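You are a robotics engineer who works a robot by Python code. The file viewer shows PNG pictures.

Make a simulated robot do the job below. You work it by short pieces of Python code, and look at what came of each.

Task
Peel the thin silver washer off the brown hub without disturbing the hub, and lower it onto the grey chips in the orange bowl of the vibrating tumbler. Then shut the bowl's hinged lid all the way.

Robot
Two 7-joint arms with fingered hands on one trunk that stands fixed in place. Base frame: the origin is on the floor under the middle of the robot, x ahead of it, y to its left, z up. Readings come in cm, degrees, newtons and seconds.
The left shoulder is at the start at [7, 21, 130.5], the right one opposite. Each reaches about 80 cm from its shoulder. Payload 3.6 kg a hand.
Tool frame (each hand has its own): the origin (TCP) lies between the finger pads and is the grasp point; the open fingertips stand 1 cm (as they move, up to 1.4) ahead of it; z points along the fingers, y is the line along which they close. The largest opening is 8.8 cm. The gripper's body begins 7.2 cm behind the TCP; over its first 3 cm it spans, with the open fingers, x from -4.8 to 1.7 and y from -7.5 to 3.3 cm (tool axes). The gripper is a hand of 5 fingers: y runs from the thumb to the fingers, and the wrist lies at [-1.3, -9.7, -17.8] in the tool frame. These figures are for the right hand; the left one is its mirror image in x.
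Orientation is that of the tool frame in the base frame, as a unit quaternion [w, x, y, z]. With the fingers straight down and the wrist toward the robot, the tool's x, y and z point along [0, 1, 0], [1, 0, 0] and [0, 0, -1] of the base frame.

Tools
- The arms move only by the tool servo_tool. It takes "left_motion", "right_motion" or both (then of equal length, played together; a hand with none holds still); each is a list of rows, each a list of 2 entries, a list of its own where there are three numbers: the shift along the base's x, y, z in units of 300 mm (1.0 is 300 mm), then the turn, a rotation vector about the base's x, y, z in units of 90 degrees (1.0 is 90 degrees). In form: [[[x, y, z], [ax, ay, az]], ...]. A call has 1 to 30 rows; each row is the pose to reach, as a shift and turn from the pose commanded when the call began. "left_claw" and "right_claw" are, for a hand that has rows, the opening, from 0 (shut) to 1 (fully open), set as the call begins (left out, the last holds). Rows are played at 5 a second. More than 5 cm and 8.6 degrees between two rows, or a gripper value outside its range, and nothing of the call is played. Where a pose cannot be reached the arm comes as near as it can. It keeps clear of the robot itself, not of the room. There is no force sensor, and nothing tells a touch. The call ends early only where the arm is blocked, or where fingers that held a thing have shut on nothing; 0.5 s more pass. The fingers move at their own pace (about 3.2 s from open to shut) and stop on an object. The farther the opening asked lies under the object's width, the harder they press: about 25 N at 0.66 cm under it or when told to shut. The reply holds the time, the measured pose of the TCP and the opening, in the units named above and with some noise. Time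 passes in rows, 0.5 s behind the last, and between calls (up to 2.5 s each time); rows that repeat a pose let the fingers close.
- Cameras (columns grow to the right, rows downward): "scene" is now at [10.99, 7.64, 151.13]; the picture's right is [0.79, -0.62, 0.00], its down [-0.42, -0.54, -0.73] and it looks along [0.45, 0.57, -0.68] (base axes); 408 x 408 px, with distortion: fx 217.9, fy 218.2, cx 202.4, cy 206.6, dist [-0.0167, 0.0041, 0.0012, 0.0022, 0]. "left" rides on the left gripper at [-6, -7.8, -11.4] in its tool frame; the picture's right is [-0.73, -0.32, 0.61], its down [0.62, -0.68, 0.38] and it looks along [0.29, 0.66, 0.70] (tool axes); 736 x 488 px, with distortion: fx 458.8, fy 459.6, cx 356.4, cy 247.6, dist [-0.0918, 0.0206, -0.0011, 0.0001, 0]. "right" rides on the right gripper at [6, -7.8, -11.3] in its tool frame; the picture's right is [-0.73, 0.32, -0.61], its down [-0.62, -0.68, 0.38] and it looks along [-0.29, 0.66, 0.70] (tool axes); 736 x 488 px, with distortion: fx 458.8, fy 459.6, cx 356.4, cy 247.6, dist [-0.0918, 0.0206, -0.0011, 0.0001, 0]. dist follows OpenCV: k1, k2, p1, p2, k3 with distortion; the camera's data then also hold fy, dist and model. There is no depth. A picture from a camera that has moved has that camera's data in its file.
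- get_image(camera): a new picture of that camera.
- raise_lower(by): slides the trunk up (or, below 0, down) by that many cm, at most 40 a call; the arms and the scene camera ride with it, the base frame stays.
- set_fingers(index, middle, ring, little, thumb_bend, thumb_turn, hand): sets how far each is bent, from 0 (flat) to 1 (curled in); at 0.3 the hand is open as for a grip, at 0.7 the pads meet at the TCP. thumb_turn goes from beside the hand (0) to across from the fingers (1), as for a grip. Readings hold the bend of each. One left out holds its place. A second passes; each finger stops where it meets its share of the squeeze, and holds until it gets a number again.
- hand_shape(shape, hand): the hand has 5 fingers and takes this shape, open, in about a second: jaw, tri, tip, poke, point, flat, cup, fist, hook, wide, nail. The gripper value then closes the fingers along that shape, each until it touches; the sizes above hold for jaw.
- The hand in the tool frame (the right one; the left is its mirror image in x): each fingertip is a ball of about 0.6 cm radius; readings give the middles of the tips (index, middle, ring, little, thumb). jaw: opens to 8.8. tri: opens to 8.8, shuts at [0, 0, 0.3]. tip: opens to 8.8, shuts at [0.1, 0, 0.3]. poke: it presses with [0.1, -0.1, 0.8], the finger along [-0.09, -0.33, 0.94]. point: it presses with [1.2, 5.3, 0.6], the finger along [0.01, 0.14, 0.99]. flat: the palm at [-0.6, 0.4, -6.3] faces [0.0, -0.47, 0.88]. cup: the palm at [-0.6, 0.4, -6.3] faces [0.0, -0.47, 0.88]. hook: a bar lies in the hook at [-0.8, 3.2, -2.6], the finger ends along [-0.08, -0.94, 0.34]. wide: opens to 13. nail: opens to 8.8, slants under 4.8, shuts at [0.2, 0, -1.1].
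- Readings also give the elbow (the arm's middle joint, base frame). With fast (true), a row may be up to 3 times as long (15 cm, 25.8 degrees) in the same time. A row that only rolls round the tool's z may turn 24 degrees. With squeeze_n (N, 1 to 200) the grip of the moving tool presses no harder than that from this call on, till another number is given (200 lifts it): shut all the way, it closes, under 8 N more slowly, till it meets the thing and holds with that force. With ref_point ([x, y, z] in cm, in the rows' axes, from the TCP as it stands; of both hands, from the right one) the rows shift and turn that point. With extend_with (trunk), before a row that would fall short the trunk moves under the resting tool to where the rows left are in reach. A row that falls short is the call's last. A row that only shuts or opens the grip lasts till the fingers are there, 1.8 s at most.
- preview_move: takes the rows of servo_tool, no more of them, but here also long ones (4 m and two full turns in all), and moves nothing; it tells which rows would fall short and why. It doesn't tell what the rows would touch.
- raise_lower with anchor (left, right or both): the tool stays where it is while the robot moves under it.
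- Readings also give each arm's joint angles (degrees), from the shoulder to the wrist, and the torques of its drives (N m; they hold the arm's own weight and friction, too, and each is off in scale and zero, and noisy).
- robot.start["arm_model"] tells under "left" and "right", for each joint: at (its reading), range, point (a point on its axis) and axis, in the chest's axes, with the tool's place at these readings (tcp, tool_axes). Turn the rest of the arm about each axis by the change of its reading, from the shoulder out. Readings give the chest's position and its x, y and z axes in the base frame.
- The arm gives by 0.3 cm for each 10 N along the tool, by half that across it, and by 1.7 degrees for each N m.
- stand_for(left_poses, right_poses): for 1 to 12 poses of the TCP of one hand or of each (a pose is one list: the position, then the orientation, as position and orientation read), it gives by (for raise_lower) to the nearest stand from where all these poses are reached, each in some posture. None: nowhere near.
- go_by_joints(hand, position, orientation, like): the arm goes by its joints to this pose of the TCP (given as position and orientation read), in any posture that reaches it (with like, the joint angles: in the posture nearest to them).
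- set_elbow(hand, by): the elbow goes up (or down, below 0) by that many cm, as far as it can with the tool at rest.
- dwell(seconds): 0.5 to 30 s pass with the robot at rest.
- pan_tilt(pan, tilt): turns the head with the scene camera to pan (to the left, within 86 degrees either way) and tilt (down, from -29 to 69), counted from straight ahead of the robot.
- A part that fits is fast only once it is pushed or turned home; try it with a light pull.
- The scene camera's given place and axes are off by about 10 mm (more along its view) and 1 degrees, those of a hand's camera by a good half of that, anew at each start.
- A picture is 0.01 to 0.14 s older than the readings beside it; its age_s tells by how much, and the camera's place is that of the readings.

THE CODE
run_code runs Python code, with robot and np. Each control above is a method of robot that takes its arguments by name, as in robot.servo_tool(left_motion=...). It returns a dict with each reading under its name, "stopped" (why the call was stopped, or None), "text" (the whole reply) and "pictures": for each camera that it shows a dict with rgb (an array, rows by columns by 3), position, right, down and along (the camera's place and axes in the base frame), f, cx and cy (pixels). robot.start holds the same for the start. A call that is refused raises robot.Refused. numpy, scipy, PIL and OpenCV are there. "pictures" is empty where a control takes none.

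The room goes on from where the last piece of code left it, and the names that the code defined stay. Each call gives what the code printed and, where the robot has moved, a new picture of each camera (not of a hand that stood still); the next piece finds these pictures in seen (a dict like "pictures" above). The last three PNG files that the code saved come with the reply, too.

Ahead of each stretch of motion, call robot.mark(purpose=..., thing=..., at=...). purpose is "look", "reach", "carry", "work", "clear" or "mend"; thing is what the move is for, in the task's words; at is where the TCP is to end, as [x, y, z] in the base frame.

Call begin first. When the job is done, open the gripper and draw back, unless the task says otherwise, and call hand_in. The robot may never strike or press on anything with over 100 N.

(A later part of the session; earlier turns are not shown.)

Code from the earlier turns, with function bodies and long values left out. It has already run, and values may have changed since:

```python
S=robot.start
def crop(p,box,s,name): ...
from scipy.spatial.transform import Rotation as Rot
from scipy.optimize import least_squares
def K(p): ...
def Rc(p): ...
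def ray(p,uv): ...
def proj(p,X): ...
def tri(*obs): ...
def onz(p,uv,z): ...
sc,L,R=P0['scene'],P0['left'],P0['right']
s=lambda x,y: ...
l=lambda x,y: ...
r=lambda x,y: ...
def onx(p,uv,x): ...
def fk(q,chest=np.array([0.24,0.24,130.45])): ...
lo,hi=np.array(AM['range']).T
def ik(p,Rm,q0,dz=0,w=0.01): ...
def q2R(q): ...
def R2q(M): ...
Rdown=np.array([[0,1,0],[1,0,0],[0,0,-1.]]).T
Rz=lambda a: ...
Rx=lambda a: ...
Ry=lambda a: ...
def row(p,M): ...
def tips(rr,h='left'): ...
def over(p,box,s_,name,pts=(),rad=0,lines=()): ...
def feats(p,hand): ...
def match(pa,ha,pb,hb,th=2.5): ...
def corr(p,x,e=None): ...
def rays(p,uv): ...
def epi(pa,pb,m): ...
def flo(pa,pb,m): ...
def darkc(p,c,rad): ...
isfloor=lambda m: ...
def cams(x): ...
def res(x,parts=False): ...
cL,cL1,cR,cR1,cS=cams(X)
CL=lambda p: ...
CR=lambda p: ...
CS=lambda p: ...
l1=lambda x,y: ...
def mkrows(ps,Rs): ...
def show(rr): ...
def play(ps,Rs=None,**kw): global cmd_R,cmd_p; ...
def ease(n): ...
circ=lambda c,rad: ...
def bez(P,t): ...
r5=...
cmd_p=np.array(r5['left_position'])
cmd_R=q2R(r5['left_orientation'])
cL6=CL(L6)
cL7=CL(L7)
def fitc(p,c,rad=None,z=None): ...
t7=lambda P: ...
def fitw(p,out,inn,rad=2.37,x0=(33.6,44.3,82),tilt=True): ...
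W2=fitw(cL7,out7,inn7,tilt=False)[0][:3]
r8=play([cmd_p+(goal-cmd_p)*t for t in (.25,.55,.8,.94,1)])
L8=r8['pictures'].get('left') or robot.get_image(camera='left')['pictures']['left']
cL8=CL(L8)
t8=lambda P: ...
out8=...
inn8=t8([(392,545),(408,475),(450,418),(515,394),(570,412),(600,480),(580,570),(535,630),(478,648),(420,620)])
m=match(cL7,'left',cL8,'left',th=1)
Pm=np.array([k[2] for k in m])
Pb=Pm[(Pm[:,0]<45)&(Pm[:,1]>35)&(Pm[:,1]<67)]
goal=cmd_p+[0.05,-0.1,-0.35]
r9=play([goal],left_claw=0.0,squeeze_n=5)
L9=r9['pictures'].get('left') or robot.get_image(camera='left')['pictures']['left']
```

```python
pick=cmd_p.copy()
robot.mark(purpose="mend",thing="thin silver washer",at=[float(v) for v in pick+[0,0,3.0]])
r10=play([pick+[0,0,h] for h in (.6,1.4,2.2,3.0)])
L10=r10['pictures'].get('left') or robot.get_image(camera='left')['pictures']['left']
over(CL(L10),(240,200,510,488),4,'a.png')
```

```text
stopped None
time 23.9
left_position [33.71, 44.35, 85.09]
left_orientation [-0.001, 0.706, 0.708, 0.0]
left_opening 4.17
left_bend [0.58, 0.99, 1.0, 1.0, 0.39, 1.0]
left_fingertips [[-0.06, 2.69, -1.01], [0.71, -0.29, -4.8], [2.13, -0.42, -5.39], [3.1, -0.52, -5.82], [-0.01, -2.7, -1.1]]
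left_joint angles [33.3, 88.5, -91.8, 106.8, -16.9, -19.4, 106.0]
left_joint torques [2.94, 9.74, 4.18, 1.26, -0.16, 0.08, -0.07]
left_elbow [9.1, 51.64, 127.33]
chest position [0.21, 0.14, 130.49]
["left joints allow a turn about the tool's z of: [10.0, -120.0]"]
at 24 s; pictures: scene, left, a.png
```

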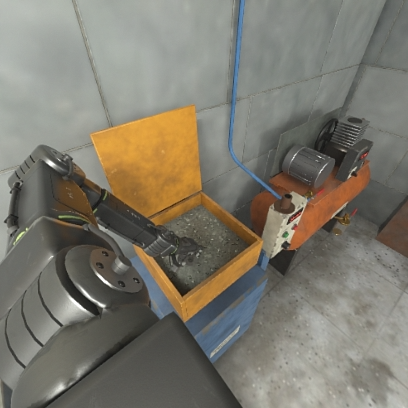

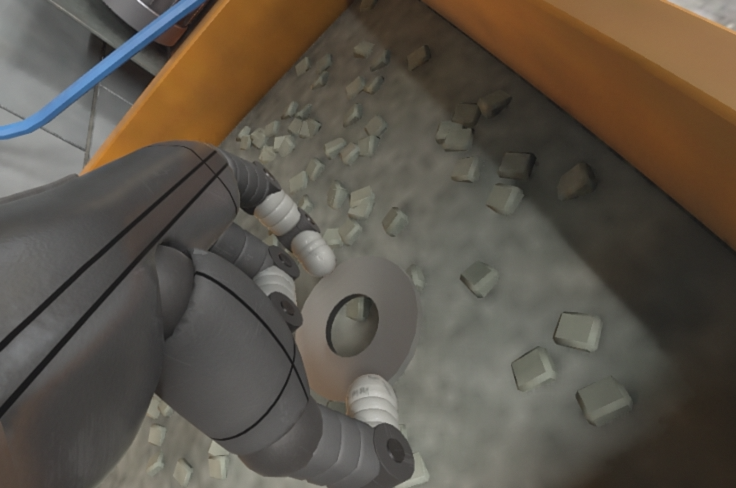

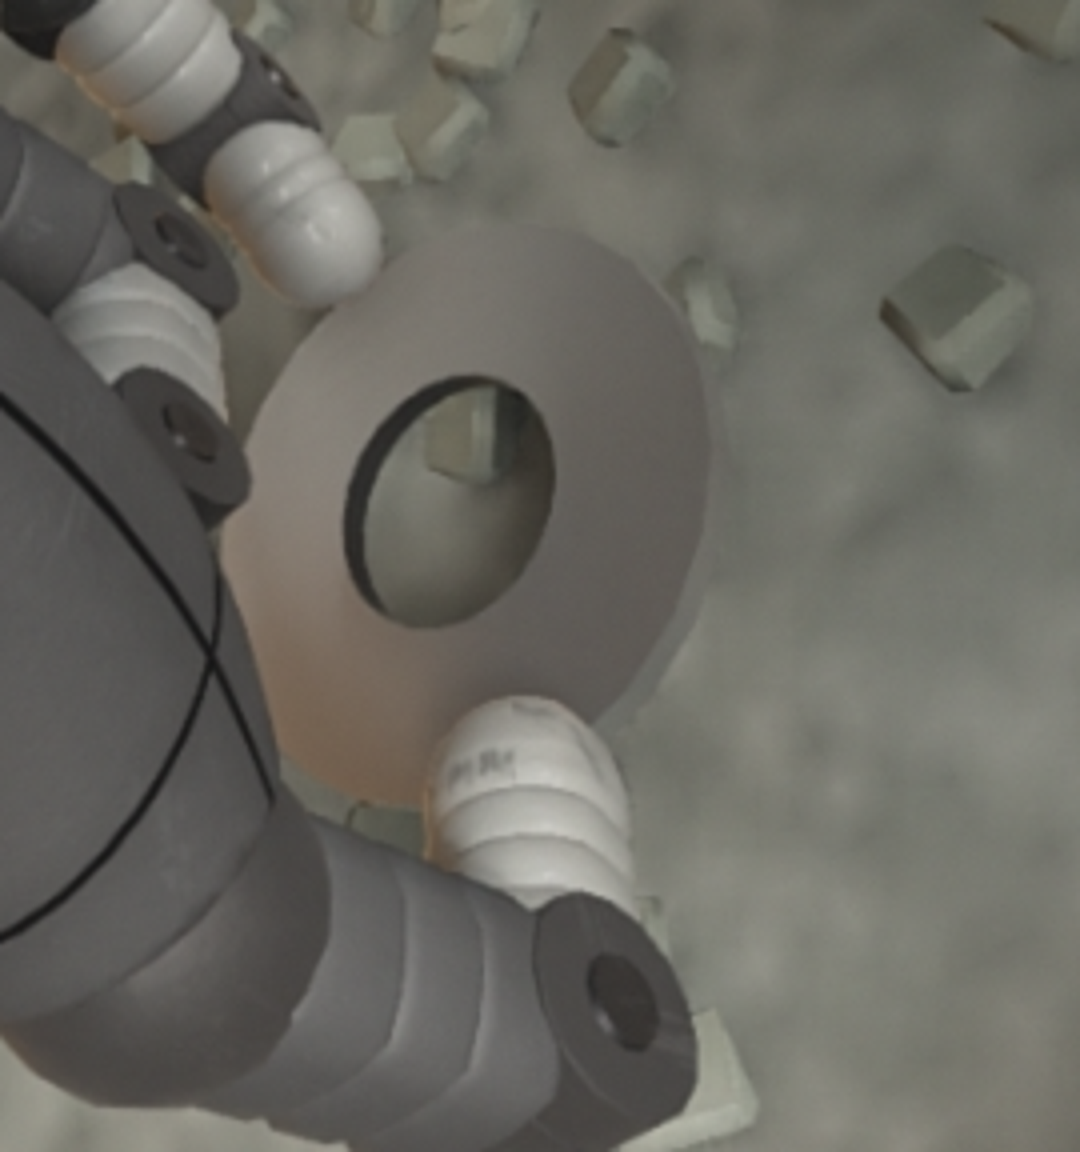

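```python
goal=pick+[3,2.5,-0.03]
robot.mark(purpose="carry",thing="thin silver washer",at=[float(v) for v in goal])
ps=[bez([cmd_p,goal+[0,0,3.2],goal],t) for t in ease(9)]
r11=play(ps)
L11=r11['pictures'].get('left') or robot.get_image(camera='left')['pictures']['left']
over(CL(L11),(240,200,510,488),4,'a.png')
```

```text
stopped None
time 26.1
left_position [36.83, 46.82, 81.98]
left_orientation [0.0, 0.706, 0.708, 0.0]
left_opening 4.17
left_bend [0.58, 0.99, 1.0, 1.0, 0.39, 1.0]
left_fingertips [[-0.06, 2.69, -1.01], [0.71, -0.29, -4.8], [2.13, -0.42, -5.39], [3.1, -0.52, -5.82], [-0.01, -2.7, -1.1]]
left_joint angles [31.6, 81.5, -88.2, 93.2, -17.1, -12.4, 106.5]
left_joint torques [3.08, 9.43, 4.57, 0.47, -0.21, -0.03, 0.01]
left_elbow [10.89, 50.97, 124.18]
chest position [0.23, 0.15, 130.49]
["left joints allow a turn about the tool's z of: [10.0, -150.0]"]
at 26 s; pictures: scene, left, a.png
```

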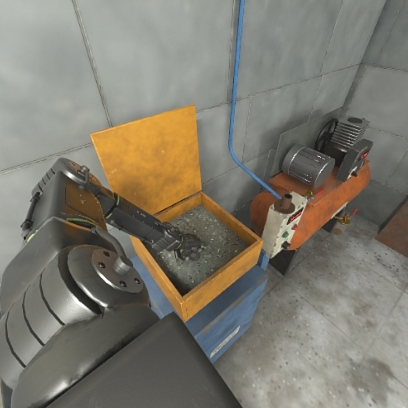

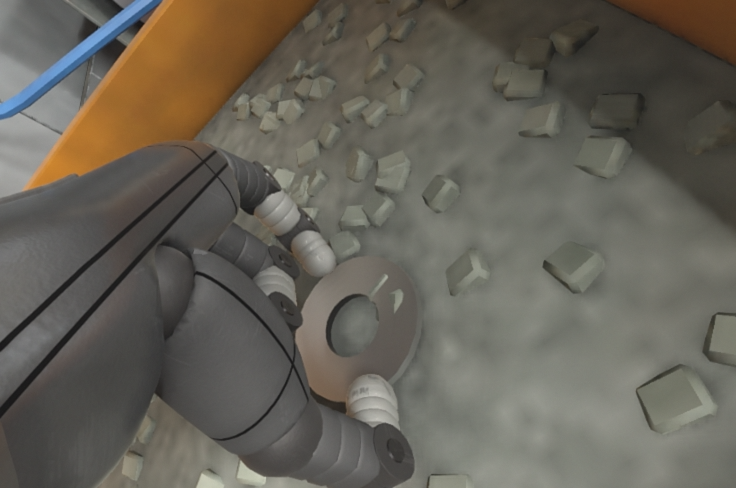

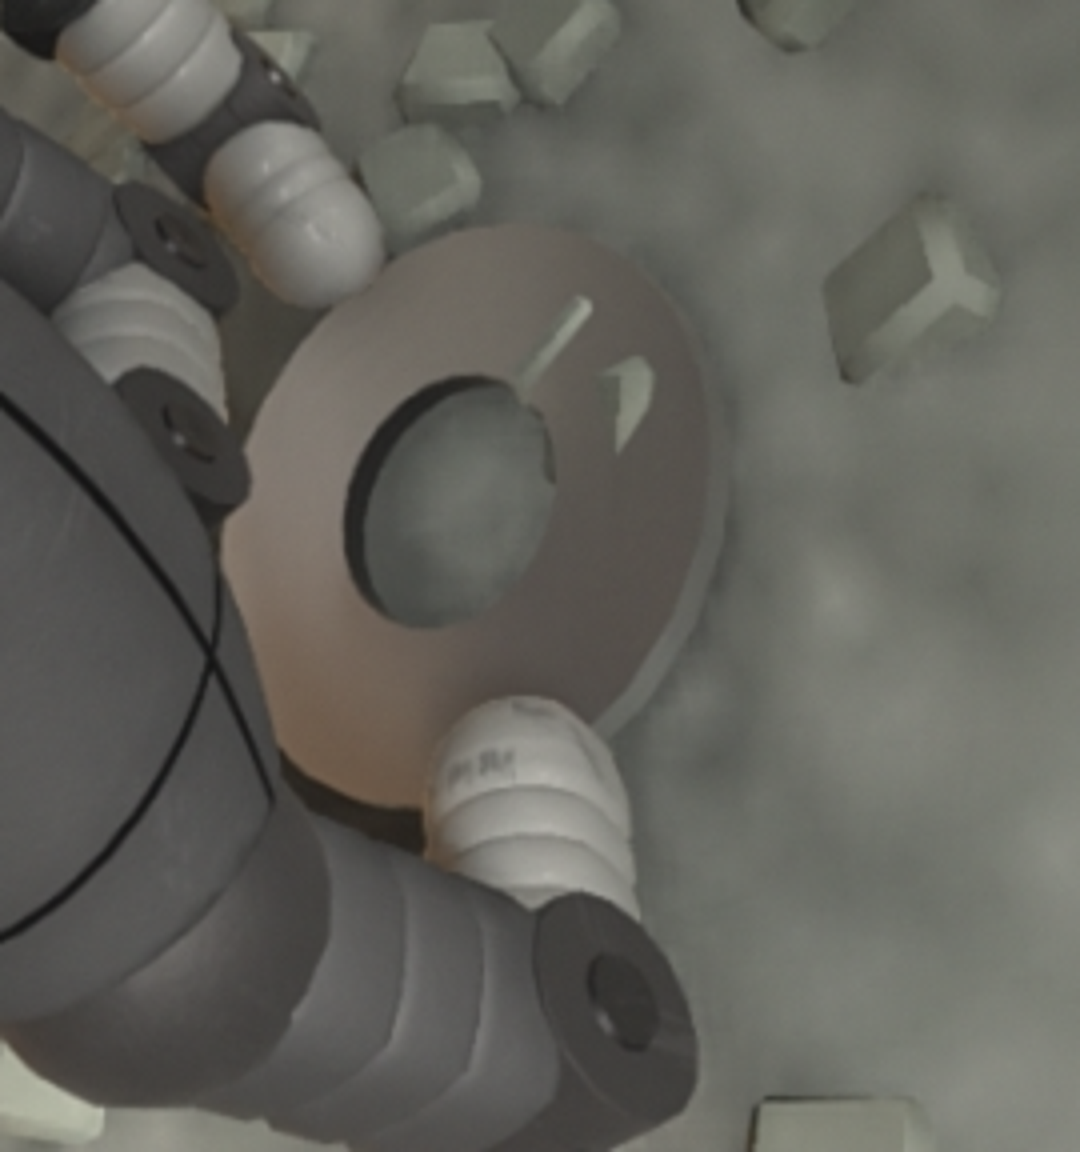

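```python
ims=[np.asarray(robot.get_image(camera='scene')['pictures']['scene']['rgb']).astype(float) for _ in range(6)]
av=dict(seen['scene']);av['rgb']=np.mean(ims,0).astype(np.uint8)
crop(av,(80,90,210,150),10,'a.png')
print('lid TR',onx(cS,s(497,100),57.6),'TL',onx(cS,s(82,215),21.8))
def onplane(p,uv,p0,n):
    o,d=ray(p,uv);return o+d*((np.array(p0)-o)@n)/(d@n)
# lines along x: intersect in y-z
def yz(p,uv):
    o,d=ray(p,uv);return o[1:],d[1:]/np.linalg.norm(d[1:])
def isect(a,b):
    t=np.linalg.solve(np.c_[a[1],-b[1]],b[0]-a[0]);return a[0]+a[1]*t[0]
for q in (s(497,100),s(82,215),s(290,158)):
    print([isect(yz(cS,q),yz(cL,u)) for u in [(218,417),(228.5,487)]])
for q in [(390,262),(445,335),(420,285),(455,337)]: print(onz(cL,q,0))
crop(L,(0,0,480,400),2.5,'b.png')
```

```text
lid TR [ 57.6   72.   124.74] TL [ 21.8   71.65 125.  ]
[array([ 72.62, 124.48]), array([ 72.87, 124.38])]
[array([ 72.36, 124.71]), array([ 72.61, 124.61])]
[array([ 72.65, 124.45]), array([ 72.9 , 124.35])]
[149.64  91.08   0.  ]
[105.38  85.52   0.  ]
[130.23  84.35   0.  ]
[102.29  82.52   0.  ]
at 26 s; pictures: a.png, b.png
```

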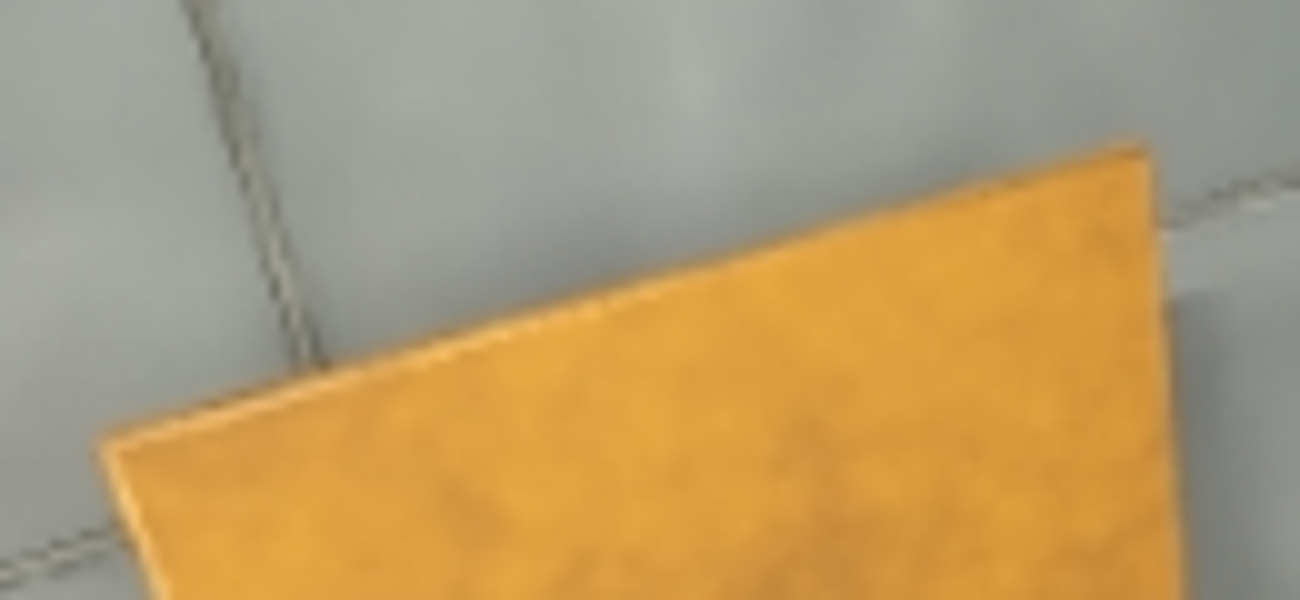

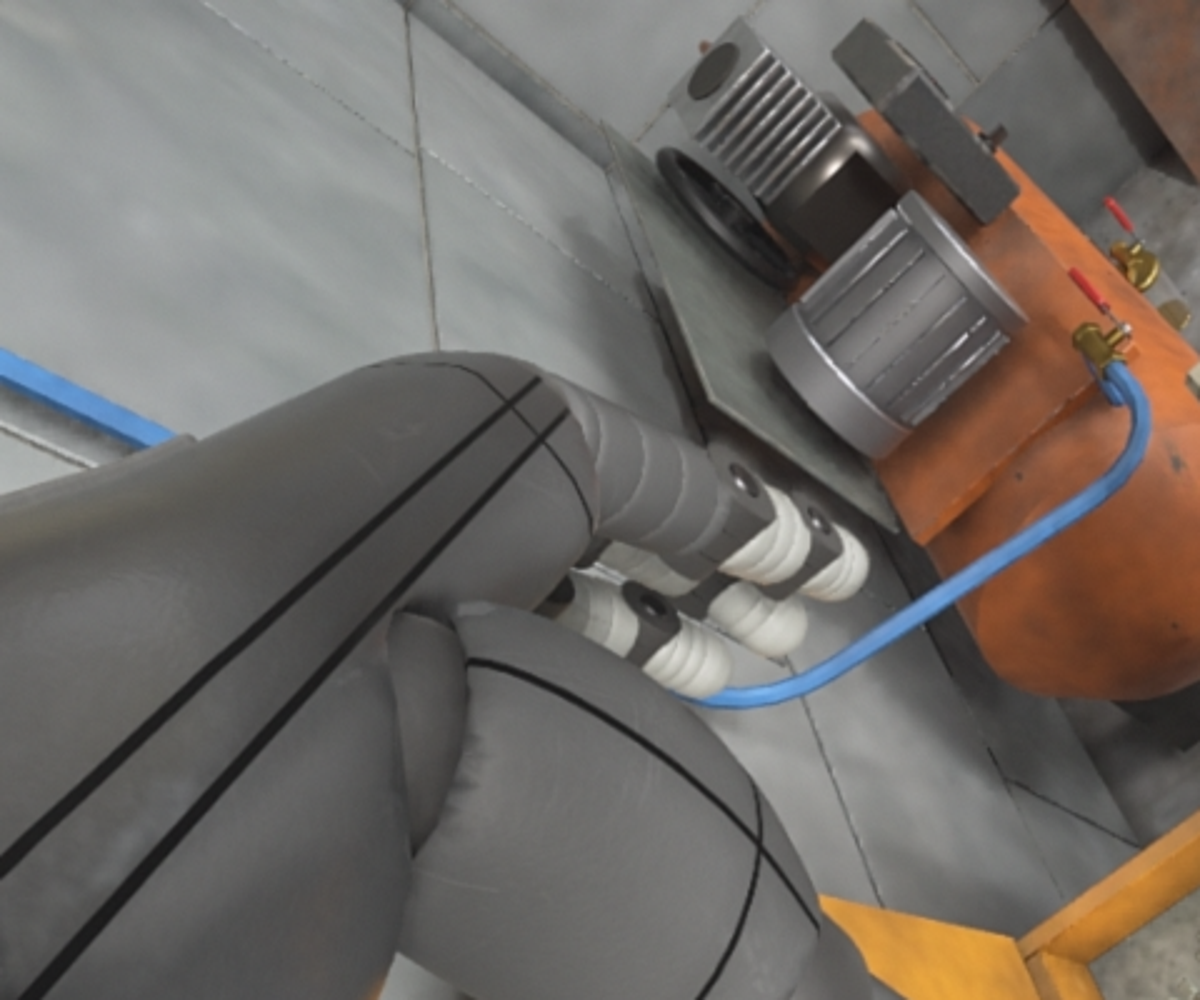

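```python
H=np.array([0,68.2,88.6])
def barpos(x,th,a=33,b=4.8):
    t=np.radians(th);u=np.array([0,-np.cos(t),np.sin(t)]);n=np.array([0,np.sin(t),np.cos(t)])
    return H+[x,0,0]+a*u+b*n
qc=np.array(r11['left_joint angles'])
for dz in (0,9):
 for x in (34,39):
  for ph0,ph1 in ((0,30),(10,50)):
    print('--',dz,x,ph0,ph1)
    q=np.array([100,80,-100,60,0,-60,90.])
    q,e,el=ik(barpos(x,96)+[0,0,9],Rx(ph0)@Rz(90)@Rdown,q,dz);print('pre',q.round(0),round(e,2),el)
    for th in (96,72,48,24,0):
        ph=ph0+(ph1-ph0)*(96-th)/96
        q,e,el=ik(barpos(x,th),Rx(ph)@Rz(90)@Rdown,q,dz);print(th,q.round(0),round(e,2),el)
```

```text
-- 0 34 0 30
pre [ -3. 121. -17.  58.  95. -70.  59.] 0.0 [ 10.54  47.81 145.4 ]
96 [ -3. 119. -28.  67.  94. -58.  70.] 0.0 [ 10.37  48.6  143.92]
72 [  8. 132. -33. 108.  78. -65. 106.] 0.0 [  6.86  44.78 150.17]
48 [-10. 140. -18. 132.  72. -74. 143.] 0.0 [ 13.82  41.49 152.56]
24 [-45. 147.   4. 134.  72. -81. 172.] 2.45 [ 27.37  37.56 146.8 ]
0 [-66. 147.  13. 121.  70. -81. 172.] 9.99 [ 32.06  37.19 138.59]
-- 0 34 10 50
pre [  7. 120. -22.  71.  78. -69.  72.] 0.0 [  7.99  48.2  145.06]
96 [  3. 119. -32.  78.  76. -58.  85.] 0.0 [  8.72  48.72 143.97]
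72 [  3. 134. -32. 115.  64. -69. 121.] 0.0 [  8.54  44.05 150.97]
48 [-23. 147. -14. 135.  65. -81. 158.] 0.76 [ 19.54  38.33 152.78]
24 [-46. 147.  -2. 131.  65. -81. 172.] 9.93 [ 27.58  37.83 146.25]
0 [-66. 147.   7. 119.  65. -81. 172.] 17.8 [ 31.92  37.45 138.47]
-- 0 39 0 30
pre [ 147.   67. -147.   41.   74.  -81.   54.] 0.44 [ 16.38  48.7  140.44]
96 [ 135.   81. -129.   56.   60.  -81.   63.] 0.0 [ 13.49  50.95 134.34]
72 [ 144.   78. -147.   78.   59.  -81.   85.] 8.76 [ 13.75  50.71 135.59]
48 [ 131.   73. -147.   99.   55.  -81.  115.] 13.57 [ 16.57  49.92 135.62]
24 [ 112.   54. -147.  107.   61.  -81.  146.] 13.6 [ 25.98  44.83 135.71]
0 [  90.   34. -147.   96.   64.  -81.  166.] 11.5 [ 33.44  36.86 128.3 ]
-- 0 39 10 50
pre [ 153.   73. -147.   55.   58.  -81.   63.] 1.02 [ 13.93  49.94 138.77]
96 [ 145.   85. -139.   67.   47.  -81.   71.] 0.01 [ 11.48  51.45 133.03]
72 [ 143.   81. -147.   84.   44.  -81.   91.] 9.86 [ 12.93  51.08 134.22]
48 [ 128.   76. -147.  101.   39.  -81.  116.] 16.61 [ 15.77  50.38 134.25]
24 [ 106.   50. -147.   98.   53.  -81.  145.] 19.77 [ 27.72  43.69 133.86]
0 [  80.   29. -147.   76.   60.  -81.  161.] 19.64 [ 33.9   34.34 123.18]
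-- 9 34 0 30
pre [ 10. 108. -21.  67.  76. -71.  69.] 0.0 [  8.32  50.61 148.14]
96 [  1. 106. -29.  70.  77. -58.  78.] 0.0 [  9.45  50.92 146.7 ]
72 [  0. 124. -35. 110.  66. -62. 119.] 0.0 [  9.34  47.52 155.13]
48 [-30. 135. -13. 130.  60. -74. 158.] 0.0 [ 20.13  43.37 156.28]
24 [-66. 147.  11. 120.  69. -81. 172.] 4.22 [ 31.87  37.48 147.58]
0 [-66. 147.  10. 121.  68. -75. 172.] 16.01 [ 31.99  37.32 147.53]
-- 9 34 10 50
pre [ 52.  99. -48.  78.  50. -80.  73.] 0.0 [  6.27  51.69 142.69]
96 [ 35. 100. -51.  79.  53. -67.  87.] 0.0 [  6.86  51.67 143.02]
72 [ -8. 125. -31. 115.  53. -70. 134.] 0.0 [ 11.83  47.06 155.33]
48 [-45. 146.  -9. 129.  61. -81. 172.] 0.63 [ 26.97  38.5  155.31]
24 [-66. 147.   6. 118.  66. -81. 172.] 10.39 [ 31.9   37.5  147.45]
0 [-66. 147.   7. 120.  65. -81. 172.] 22.0 [ 31.93  37.43 147.48]
-- 9 39 0 30
pre [ 135.   81. -129.   56.   60.  -81.   63.] 0.0 [ 13.49  50.95 143.33]
96 [ 112.   84. -118.   58.   60.  -71.   71.] 0.0 [ 12.95  51.29 140.43]
72 [ 137.   86. -147.   89.   50.  -81.   97.] 5.11 [ 11.58  51.51 140.75]
48 [ 119.   74. -147.  105.   49.  -81.  128.] 9.13 [ 16.93  50.12 142.27]
24 [  99.   48. -147.  103.   58.  -81.  157.] 9.42 [ 28.82  42.87 140.53]
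0 [  76.   26. -147.   82.   63.  -81.  171.] 7.6 [ 33.91  32.97 130.13]
-- 9 39 10 50
pre [ 145.   85. -139.   67.   47.  -81.   71.] 0.01 [ 11.48  51.45 142.03]
96 [ 113.   87. -120.   69.   47.  -72.   81.] 0.0 [ 11.32  51.57 139.76]
72 [-21. 125. -17. 106.  58. -71. 131.] 0.0 [ 15.81  46.69 154.22]
48 [-49. 147.  -3. 120.  65. -81. 166.] 0.1 [ 28.37  37.86 154.13]
24 [-66. 147.   8. 115.  64. -81. 172.] 9.79 [ 31.94  37.42 147.49]
0 [-66. 147.   9. 118.  63. -81. 172.] 21.91 [ 31.97  37.37 147.51]
at 26 s; pictures: none, as the robot has not moved
```

```python
def Rg(ph,be,yaw=90): return Rx(ph)@Ry(-be)@Rz(yaw)@Rdown
print(Rg(0,45))
def ikm(p,Rm,q0,dz=0):
    ch=np.array([0.24,0.24,130.45+dz])
    def f(q):
        a,b,_=fk(q,ch)
        return np.r_[a-p,30*Rot.from_matrix(b@Rm.T).as_rotvec(),(q-q0)*.0004, 0.2*((q-(lo+hi)/2)/((hi-lo)/2))**7]
    s_=least_squares(f,np.clip(q0,lo+.1,hi-.1),bounds=(lo,hi),max_nfev=40)
    return s_.x,np.linalg.norm(s_.fun[:6]),fk(s_.x,ch)[2][3]
import time;t0=time.time()
for dz in (0,9):
 for x in (38,44):
  for be,ph0,ph1 in ((40,0,0),(40,0,30),(30,0,0)):
    q=np.array([10,100,-30,60,70,-60,60.]);o=[]
    for th in (96,72,48,24,0):
        ph=ph0+(ph1-ph0)*(96-th)/96
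        q,e,el=ikm(barpos(x,th),Rg(ph,be),q,dz);o.append((round(float(e),1),int(min((q-lo).min(),(hi-q).min()))))
        if th==96:qs=q
    print(dz,x,be,ph0,ph1,o,qs.round(0),q.round(0))
print(time.time()-t0)
```

```text
[[-0.71  0.    0.71]
 [ 0.    1.    0.  ]
 [-0.71  0.   -0.71]]
0 38 40 0 0 [(0.0, 34), (0.0, 27), (0.0, 5), (2.1, 0), (0.0, 10)] [ 40. 113. -59.  81.  79. -31.  95.] [-26.   9.   5. 129. -31. -71. 108.]
0 38 40 0 30 [(0.0, 34), (0.0, 25), (0.0, 1), (8.4, 0), (0.0, 20)] [ 40. 113. -59.  81.  79. -31.  95.] [-26.   0.  -1. 118. -74. -61. 115.]
0 38 30 0 0 [(0.0, 35), (0.0, 26), (0.0, 8), (1.3, 0), (0.0, 8)] [ 32. 111. -48.  77.  81. -42.  87.] [-16. -11.  15. 129. -33. -72.  79.]
0 44 40 0 0 [(0.0, 42), (0.0, 26), (0.0, 11), (2.1, 0), (3.3, 0)] [ 27. 103. -38.  71.  74. -38.  94.] [ 32.  69. -75. 119.   2. -81. 172.]
0 44 40 0 30 [(0.0, 42), (0.0, 24), (0.0, 3), (7.6, 0), (14.8, 0)] [ 27. 103. -38.  71.  74. -38.  94.] [-66. 115.  18. 125.  10. -81. 172.]
0 44 30 0 0 [(0.0, 32), (0.0, 27), (0.0, 15), (0.3, 0), (7.6, 0)] [  7. 102. -15.  66.  76. -49.  85.] [-66. 114.  26. 124.  35. -72. 172.]
9 38 40 0 0 [(0.0, 39), (0.0, 29), (0.0, 9), (0.0, 8), (0.0, 26)] [ 35. 108. -67.  80.  61. -20. 116.] [-25.   4.   6. 112. -38. -54. 116.]
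9 38 40 0 30 [(0.0, 39), (0.0, 26), (0.5, 0), (0.0, 16), (0.0, 23)] [ 35. 108. -67.  80.  61. -20. 116.] [-22.   0.  -2.  97. -84. -58. 134.]
9 38 30 0 0 [(0.0, 39), (0.0, 29), (0.0, 9), (1.8, 0), (0.0, 8)] [ 24. 107. -55.  77.  73. -29. 101.] [-21.  16.  -3. 113. -30. -73. 116.]
9 44 40 0 0 [(0.0, 48), (0.0, 31), (0.0, 9), (1.4, 0), (0.0, 5)] [ 21.  98. -45.  71.  64. -27. 108.] [ -7.  37. -27. 104. -25. -75. 146.]
9 44 40 0 30 [(0.0, 48), (0.0, 25), (0.1, 0), (0.0, 19), (0.0, 22)] [ 21.  98. -45.  71.  64. -27. 108.] [-12.   0.  -1.  89. -82. -58. 132.]
9 44 30 0 0 [(0.0, 38), (0.0, 26), (0.0, 10), (0.8, 0), (1.3, 0)] [ 15.  94. -28.  67.  65. -42.  92.] [ 40.  57. -90. 103.   9. -81. 172.]
5.733749866485596
at 26 s; pictures: none, as the robot has not moved
```

```python
for x in (40,44):
  for be,ph0,ph1 in ((30,0,-20),(30,0,-35),(20,0,-30),(15,0,-40)):
    ps=[cmd_p+[0,0,12],np.array([x,58,128.]),np.array([x,74,132.])];Rs=[cmd_R,Rg(0,be*.6,55),Rg(ph0,be)]
    for th in np.linspace(96,0,9):
        ps.append(barpos(x,th));Rs.append(Rg(ph0+(ph1-ph0)*min(1,(96-th)/72),be))
    print(x,be,ph0,ph1,robot.preview_move(left_motion=mkrows(ps,Rs))['text'].split('\n')[0])
    for dz in (0,9):
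        q=np.array([10,100,-30,60,70,-60,60.]);o=[]
        for p,M in zip(ps[2:],Rs[2:]):
            q,e,el=ikm(p,M,q,dz);o.append((round(float(e),1),int(min((q-lo).min(),(hi-q).min()))))
        print('   ',dz,o,q.round(0))
```

```text
40 30 0 -20 every row is in reach
    0 [(0.0, 26), (0.0, 36), (0.0, 31), (0.0, 28), (0.0, 25), (0.0, 17), (0.0, 11), (0.0, 8), (0.0, 6), (0.0, 5)] [ -3.  71. -32. 127.  22. -76. 159.]
    9 [(0.0, 33), (0.0, 43), (0.0, 38), (0.0, 30), (0.0, 23), (0.0, 18), (0.0, 14), (0.0, 7), (0.0, 8), (0.0, 10)] [-16.  44. -14. 112.   6. -70. 138.]
40 30 0 -35 every row is in reach
    0 [(0.0, 26), (0.0, 36), (0.0, 31), (0.0, 28), (0.0, 27), (0.0, 22), (0.0, 16), (0.0, 14), (0.0, 14), (0.0, 18)] [-23.  68.  -6. 123.  36. -63. 148.]
    9 [(0.0, 33), (0.0, 43), (0.0, 37), (0.0, 34), (0.0, 29), (0.0, 23), (0.0, 20), (0.0, 17), (0.0, 12), (0.0, 20)] [-20.  46.  -6. 109.  26. -60. 131.]
40 20 0 -30 every row is in reach
    0 [(0.0, 22), (0.0, 33), (0.0, 28), (0.0, 25), (0.0, 24), (0.0, 25), (0.0, 20), (0.0, 17), (0.0, 15), (0.0, 14)] [  6.  78. -36. 121.  44. -66. 148.]
    9 [(0.0, 28), (0.0, 38), (0.0, 35), (0.0, 32), (0.0, 29), (0.0, 26), (0.0, 22), (0.0, 23), (0.0, 17), (0.0, 17)] [ -5.  60. -28. 108.  32. -64. 138.]
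40 15 0 -40 every row is in reach
    0 [(0.0, 20), (0.0, 30), (0.0, 26), (0.0, 23), (0.0, 22), (0.0, 24), (0.0, 27), (0.0, 25), (0.0, 24), (0.0, 22)] [  4.  79. -32. 115.  62. -59. 134.]
    9 [(0.0, 26), (0.0, 36), (0.0, 33), (0.0, 30), (0.0, 30), (0.0, 31), (0.0, 29), (0.0, 29), (0.0, 24), (0.0, 24)] [ -0.  65. -32. 102.  52. -56. 128.]
44 30 0 -20 every row is in reach
    0 [(0.0, 27), (0.0, 38), (0.0, 33), (0.0, 29), (0.0, 26), (0.0, 22), (0.0, 16), (0.0, 6), (0.0, 7), (0.0, 6)] [ 20.  71. -51. 120.  26. -75. 159.]
    9 [(0.0, 31), (0.0, 39), (0.0, 38), (0.0, 30), (0.0, 23), (0.0, 18), (0.0, 14), (0.0, 11), (0.0, 8), (0.0, 10)] [ -6.  45. -21. 106.   9. -71. 138.]
44 30 0 -35 every row is in reach
    0 [(0.0, 27), (0.0, 38), (0.0, 33), (0.0, 29), (0.0, 28), (0.0, 28), (0.0, 23), (0.0, 21), (0.0, 18), (0.0, 15)] [ -7.  65. -16. 117.  39. -66. 144.]
    9 [(0.0, 31), (0.0, 39), (0.0, 38), (0.0, 33), (0.0, 29), (0.0, 25), (0.0, 25), (0.0, 22), (0.0, 18), (0.0, 19)] [ -9.  46. -12. 103.  28. -61. 131.]
44 20 0 -30 every row is in reach
    0 [(0.0, 22), (0.0, 32), (0.0, 28), (0.0, 25), (0.0, 24), (0.0, 25), (0.0, 27), (0.0, 24), (0.0, 17), (0.0, 0)] [-65. 119.  20. 114.  52. -41. 172.]
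    9 [(0.0, 25), (0.0, 36), (0.0, 35), (0.0, 32), (0.0, 30), (0.0, 27), (0.0, 23), (0.0, 16), (0.7, 0), (6.8, 0)] [-66. 128.   8. 107.  57. -25. 172.]
44 15 0 -40 every row is in reach
    0 [(0.0, 19), (0.0, 29), (0.0, 25), (0.0, 23), (0.0, 22), (0.0, 24), (0.0, 28), (0.0, 32), (0.0, 25), (0.0, 6)] [-60. 126.   7. 108.  79. -21. 151.]
    9 [(0.0, 23), (0.0, 28), (0.0, 32), (0.0, 30), (0.0, 29), (0.0, 31), (0.0, 33), (0.0, 20), (0.0, 1), (5.7, 0)] [-66. 133.   1. 105.  63. -10. 172.]
at 26 s; pictures: scene
```

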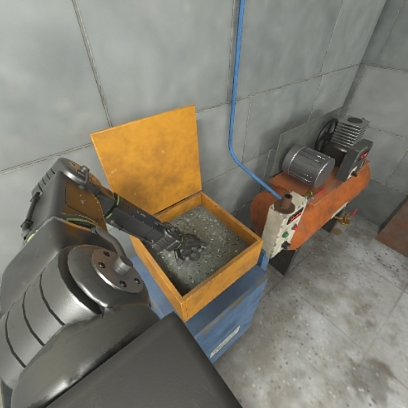

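```python
put=cmd_p.copy()
robot.mark(purpose="clear",thing="thin silver washer",at=[float(v) for v in put+[0,0,4]])
r12=play([put+[0,0,h] for h in (0.03,.15,.35,.7,1.8,4)],left_claw=0.66)
L12=r12['pictures'].get('left') or robot.get_image(camera='left')['pictures']['left']
```

```text
stopped None
time 28.8
left_position [36.84, 46.8, 85.87]
left_orientation [-0.001, 0.707, 0.708, 0.0]
left_opening 5.85
left_bend [0.47, 0.93, 0.95, 0.96, 0.38, 1.0]
left_fingertips [[0.03, 3.53, -0.5], [0.65, -0.33, -3.94], [2.11, -0.64, -4.66], [3.12, -0.65, -5.14], [-0.11, -3.61, -0.53]]
left_joint angles [38.7, 87.4, -92.0, 100.5, -1.5, -13.3, 91.5]
left_joint torques [3.51, 9.62, 4.26, 0.68, -0.16, 0.14, -0.01]
left_elbow [9.57, 51.48, 126.91]
chest position [0.22, 0.15, 130.49]
["left joints allow a turn about the tool's z of: [310.0, -140.0]"]
at 29 s; pictures: scene, left
```

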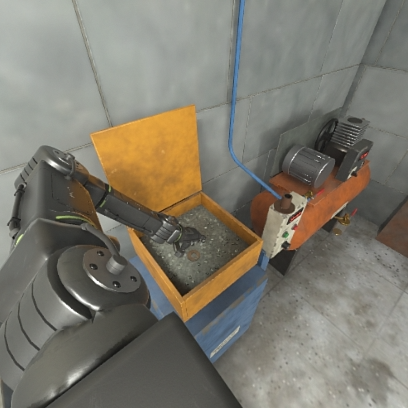

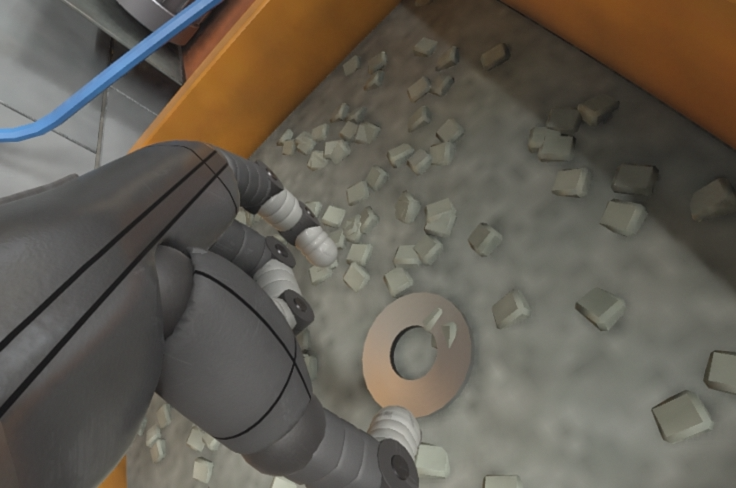

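```python
from scipy.spatial.transform import Slerp
def slerp(A,B,ts): return list(Slerp([0,1],Rot.from_matrix([A,B]))(np.clip(ts,0,1)).as_matrix())
def arclen(P,n):
    tt=np.linspace(0,1,300);Q=np.array([bez(P,t) for t in tt]);d=np.r_[0,np.cumsum(np.linalg.norm(np.diff(Q,axis=0),axis=1))]
    return [bez(P,np.interp(e*d[-1],d,tt)) for e in ease(n)]
goal=np.array([40,73,131.5]);n=24
ps=arclen([cmd_p,[40,50,110],[41,56,138],goal],n);Rs=slerp(cmd_R,Rg(0,20),ease(n))
box=np.array([[a,b,c] for a in(-2,4.8) for b in(-5.7,6.2) for c in(-10.9,.9)])
def liddist(P,th=96.3):
    t=np.radians(th);u=np.array([0,-np.cos(t),np.sin(t)]);Q=(P-H)*[0,1,1];a=np.clip(Q@u,0,36.3)
    return np.linalg.norm(Q-a[:,None]*u,axis=1).min()
edge=np.array([[a,b,.9] for a in(-2,4.8) for b in np.linspace(-5.7,6.2,10)])
cl=np.array([liddist(p+np.r_[box,edge]@M.T) for p,M in zip(ps,Rs)]);print(cl)
print(np.linalg.norm(np.diff(np.array([cmd_p]+ps),axis=0),axis=1).max())
pv=robot.preview_move(left_motion=mkrows(ps,Rs))['text'];print(pv)
if 'fall short' not in pv and cl.min()>3:
    robot.mark(purpose="reach",thing="bowl's hinged lid",at=[40,76,121])
    r13=play(ps,Rs)
```

```text
[16.87 16.48 15.94 15.4  14.97 14.5  13.97 13.39 12.76 12.07 11.32 10.48
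  9.53  8.43  7.13  5.61  4.77  4.91  5.41  5.46  5.13  4.77  4.45  4.35]
3.719078827086561
every row is in reach
left fingertips at the last pose, as now bent (base frame): [[39.9, 76.5, 132.0], [38.1, 72.7, 134.9], [36.5, 72.4, 135.1], [35.4, 72.3, 135.3], [39.9, 69.4, 132.0]]
stopped None
time 34.7
left_position [40.02, 73.03, 131.4]
left_orientation [0.17, 0.002, 0.985, 0.002]
left_opening 5.85
left_bend [0.47, 0.93, 0.95, 0.96, 0.38, 1.0]
left_fingertips [[0.03, 3.53, -0.5], [0.65, -0.33, -3.94], [2.11, -0.64, -4.66], [3.12, -0.65, -5.14], [-0.11, -3.61, -0.53]]
left_joint angles [11.9, 114.1, -12.6, 70.5, 83.2, -67.9, 77.1]
left_joint torques [3.21, 14.03, 5.34, -1.42, -0.45, 0.37, -0.02]
left_elbow [7.37, 49.38, 142.76]
chest position [0.2, 0.22, 130.49]
["left joints allow a turn about the tool's z of: [80.0, -40.0]"]
at 35 s; pictures: scene, left
```

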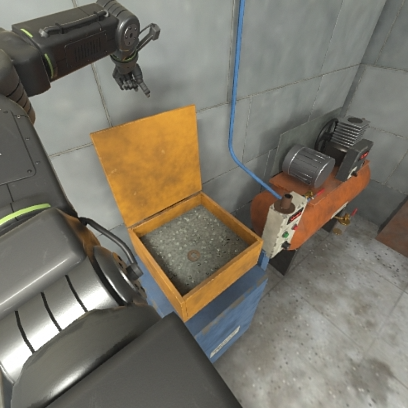

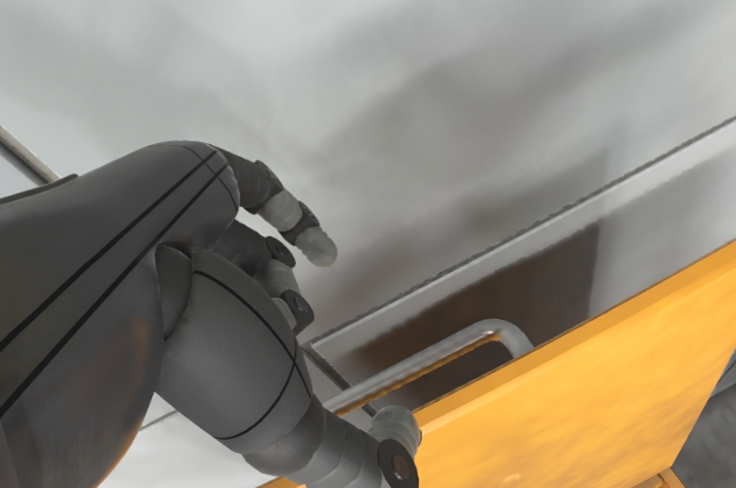

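```python
L13=seen['left'];cL13=CL(L13);sc13=seen['scene']
print(cL13['position'])
crop(L13,(300,270,600,488),4.5,'a.png')
crop(L13,(560,200,736,488),4,'b.png')
def ang(p,uv):
    o,d=yz(p,uv);return o,round(float(np.degrees(np.arctan2(-d[1],d[0]))),2)
for nm,u in [('outer edge',(736,238)),('outer edge',(415,413)),('inner edge',(736,256)),('inner edge',(425,428)),('bar top',(480,320)),('bar top',(325,402)),('bar bottom',(490,342)),('bar bottom',(338,416))]:
    print(nm,ang(cL13,u),onz(cL13,u,124.5),onz(cL13,u,121))
for u in [(218,417),(228.5,487),(223,419),(234,487),(206,410),(216,487)]:
    print(u,ang(cL,u),onz(cL,u,124.5))
```

```text
[ 41.78  65.22 144.28]
outer edge (array([ 65.22, 144.28]), 69.85) [ 56.23  72.48 124.5 ] [ 58.79  73.76 121.  ]
outer edge (array([ 65.22, 144.28]), 70.0) [ 40.02  72.42 124.5 ] [ 39.71  73.69 121.  ]
inner edge (array([ 65.22, 144.28]), 71.64) [ 55.55  71.79 124.5 ] [ 57.98  72.95 121.  ]
inner edge (array([ 65.22, 144.28]), 72.01) [ 40.14  71.64 124.5 ] [ 39.85  72.78 121.  ]
bar top (array([ 65.22, 144.28]), 63.89) [ 44.59  74.92 124.5 ] [ 45.09  76.63 121.  ]
bar top (array([ 65.22, 144.28]), 64.11) [ 36.36  74.82 124.5 ] [ 35.4   76.52 121.  ]
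bar bottom (array([ 65.22, 144.28]), 66.72) [ 44.43  73.73 124.5 ] [ 44.9   75.24 121.  ]
bar bottom (array([ 65.22, 144.28]), 66.3) [ 36.74  73.9  124.5 ] [ 35.84  75.44 121.  ]
(218, 417) (array([ 39.76, 153.4 ]), 41.36) [ 48.23  72.6  124.5 ]
(228.5, 487) (array([ 39.76, 153.4 ]), 41.24) [ 41.39  72.73 124.5 ]
(223, 419) (array([ 39.76, 153.4 ]), 41.93) [ 47.66  71.95 124.5 ]
(234, 487) (array([ 39.76, 153.4 ]), 41.85) [ 41.08  72.03 124.5 ]
(206, 410) (array([ 39.76, 153.4 ]), 40.02) [ 49.87  74.19 124.5 ]
(216, 487) (array([ 39.76, 153.4 ]), 39.86) [ 42.11  74.38 124.5 ]
at 35 s; pictures: a.png, b.png
```

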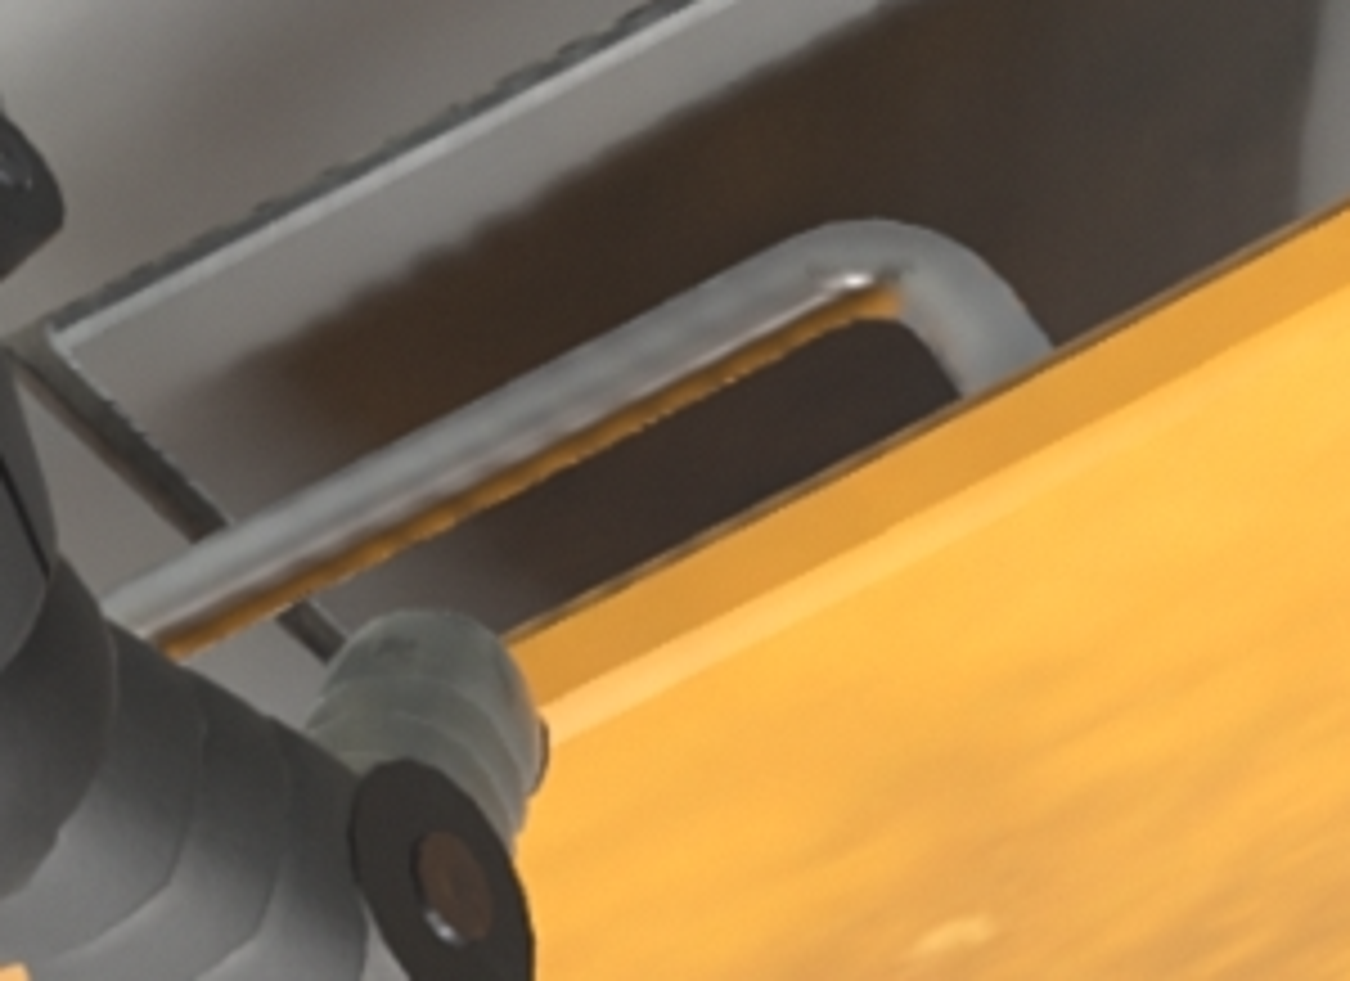

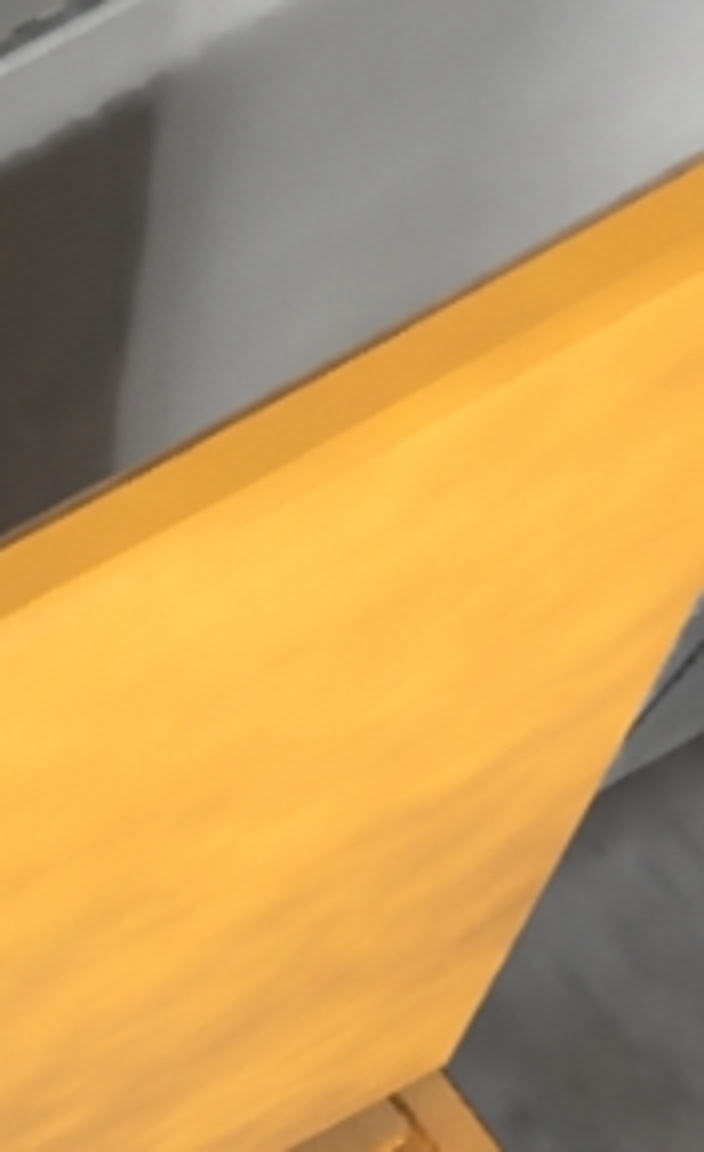

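```python
print('wall',isect(yz(cL13,(520,232)),yz(cL,(208,412))),isect(yz(cL13,(320,337)),yz(cL,(218,487))), isect(yz(cL13,(520,232)),yz(cS,s(560,118))))
print('lid edge',isect(yz(cL13,(415,413)),yz(cL,(228.5,487))),isect(yz(cL13,(415,413)),yz(cS,s(290,158))))
print('lid bottom corner',tri((cL13,(560+443/4-.5,200+1068/4-.5)),(cL,(200+516/2.5-.5,220+388/2.5-.5)),(cS,(80+853/7-.5,90+697/7-.5))))
def totool(rr,P): return (P-np.array(rr['left_position']))@q2R(rr['left_orientation'])
def ontoolx(p,rr,uv,x):
    M=q2R(rr['left_orientation']);return totool(rr,onplane(p,uv,np.array(rr['left_position'])+M[:,0]*x,M[:,0]))
for nm,u,x in [('IP',(377,362),-.7),('MCP',(300,375),0),('DIP',(360,265),-1.2),('PIP',(316,222),-1.4),('knuckle',(200,185),-1)]:
    print(nm,ontoolx(cL6,r5,u,x))
for u in [(145.5,40),(144.5,66),(147,15),(198.5,45),(196,36),(199,62),(188,18),(178,8)]:
    print(u,ontoolx(cS,S,u,-.5))
crop(sc,(110,0,220,100),9,'a.png');crop(sc13,(90,0,180,110),9,'b.png')
for be,ph in ((20,-15),(30,-15),(30,-20)):
    print(be,ph,robot.preview_move(left_motion=mkrows([[40,76.5,124],[40,76,118]],[Rg(ph,be)]*2))['text'].split('\n')[0],ikm(np.array([40,76,118]),Rg(ph,be),np.array(r13['left_joint angles']))[0])
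```

```text
wall [ 83.47 116.43] [ 83.22 116.83] [ 83.58 116.27]
lid edge [ 72.27 124.9 ] [ 72.4  124.56]
lid bottom corner (array([57.75, 68.15, 89.18]), [0.09, 0.21, 0.18])
IP [-0.7  -1.77 -1.05]
MCP [-0.   -2.31 -3.67]
DIP [-1.2   1.99 -0.34]
PIP [-1.4   2.65 -2.52]
knuckle [-1.    1.74 -6.72]
(145.5, 40) [-0.5  -4.57 -5.1 ]
(144.5, 66) [-0.5  -5.41 -1.82]
(147, 15) [-0.5  -3.76 -7.95]
(198.5, 45) [-0.5   5.5  -3.65]
(196, 36) [-0.5   4.99 -4.95]
(199, 62) [-0.5   5.56 -1.08]
(188, 18) [-0.5   3.45 -7.36]
(178, 8) [-0.5   1.65 -8.6 ]
20 -15 every row is in reach [-12.93 106.83  -8.82  51.93 107.87 -56.59  63.13]
30 -15 every row is in reach [ 16.52 102.72 -29.96  60.27 100.12 -51.2   70.82]
30 -20 every row is in reach [  5.67 101.49 -18.74  53.5  106.91 -55.59  65.28]
at 35 s; pictures: scene, a.png, b.png
```

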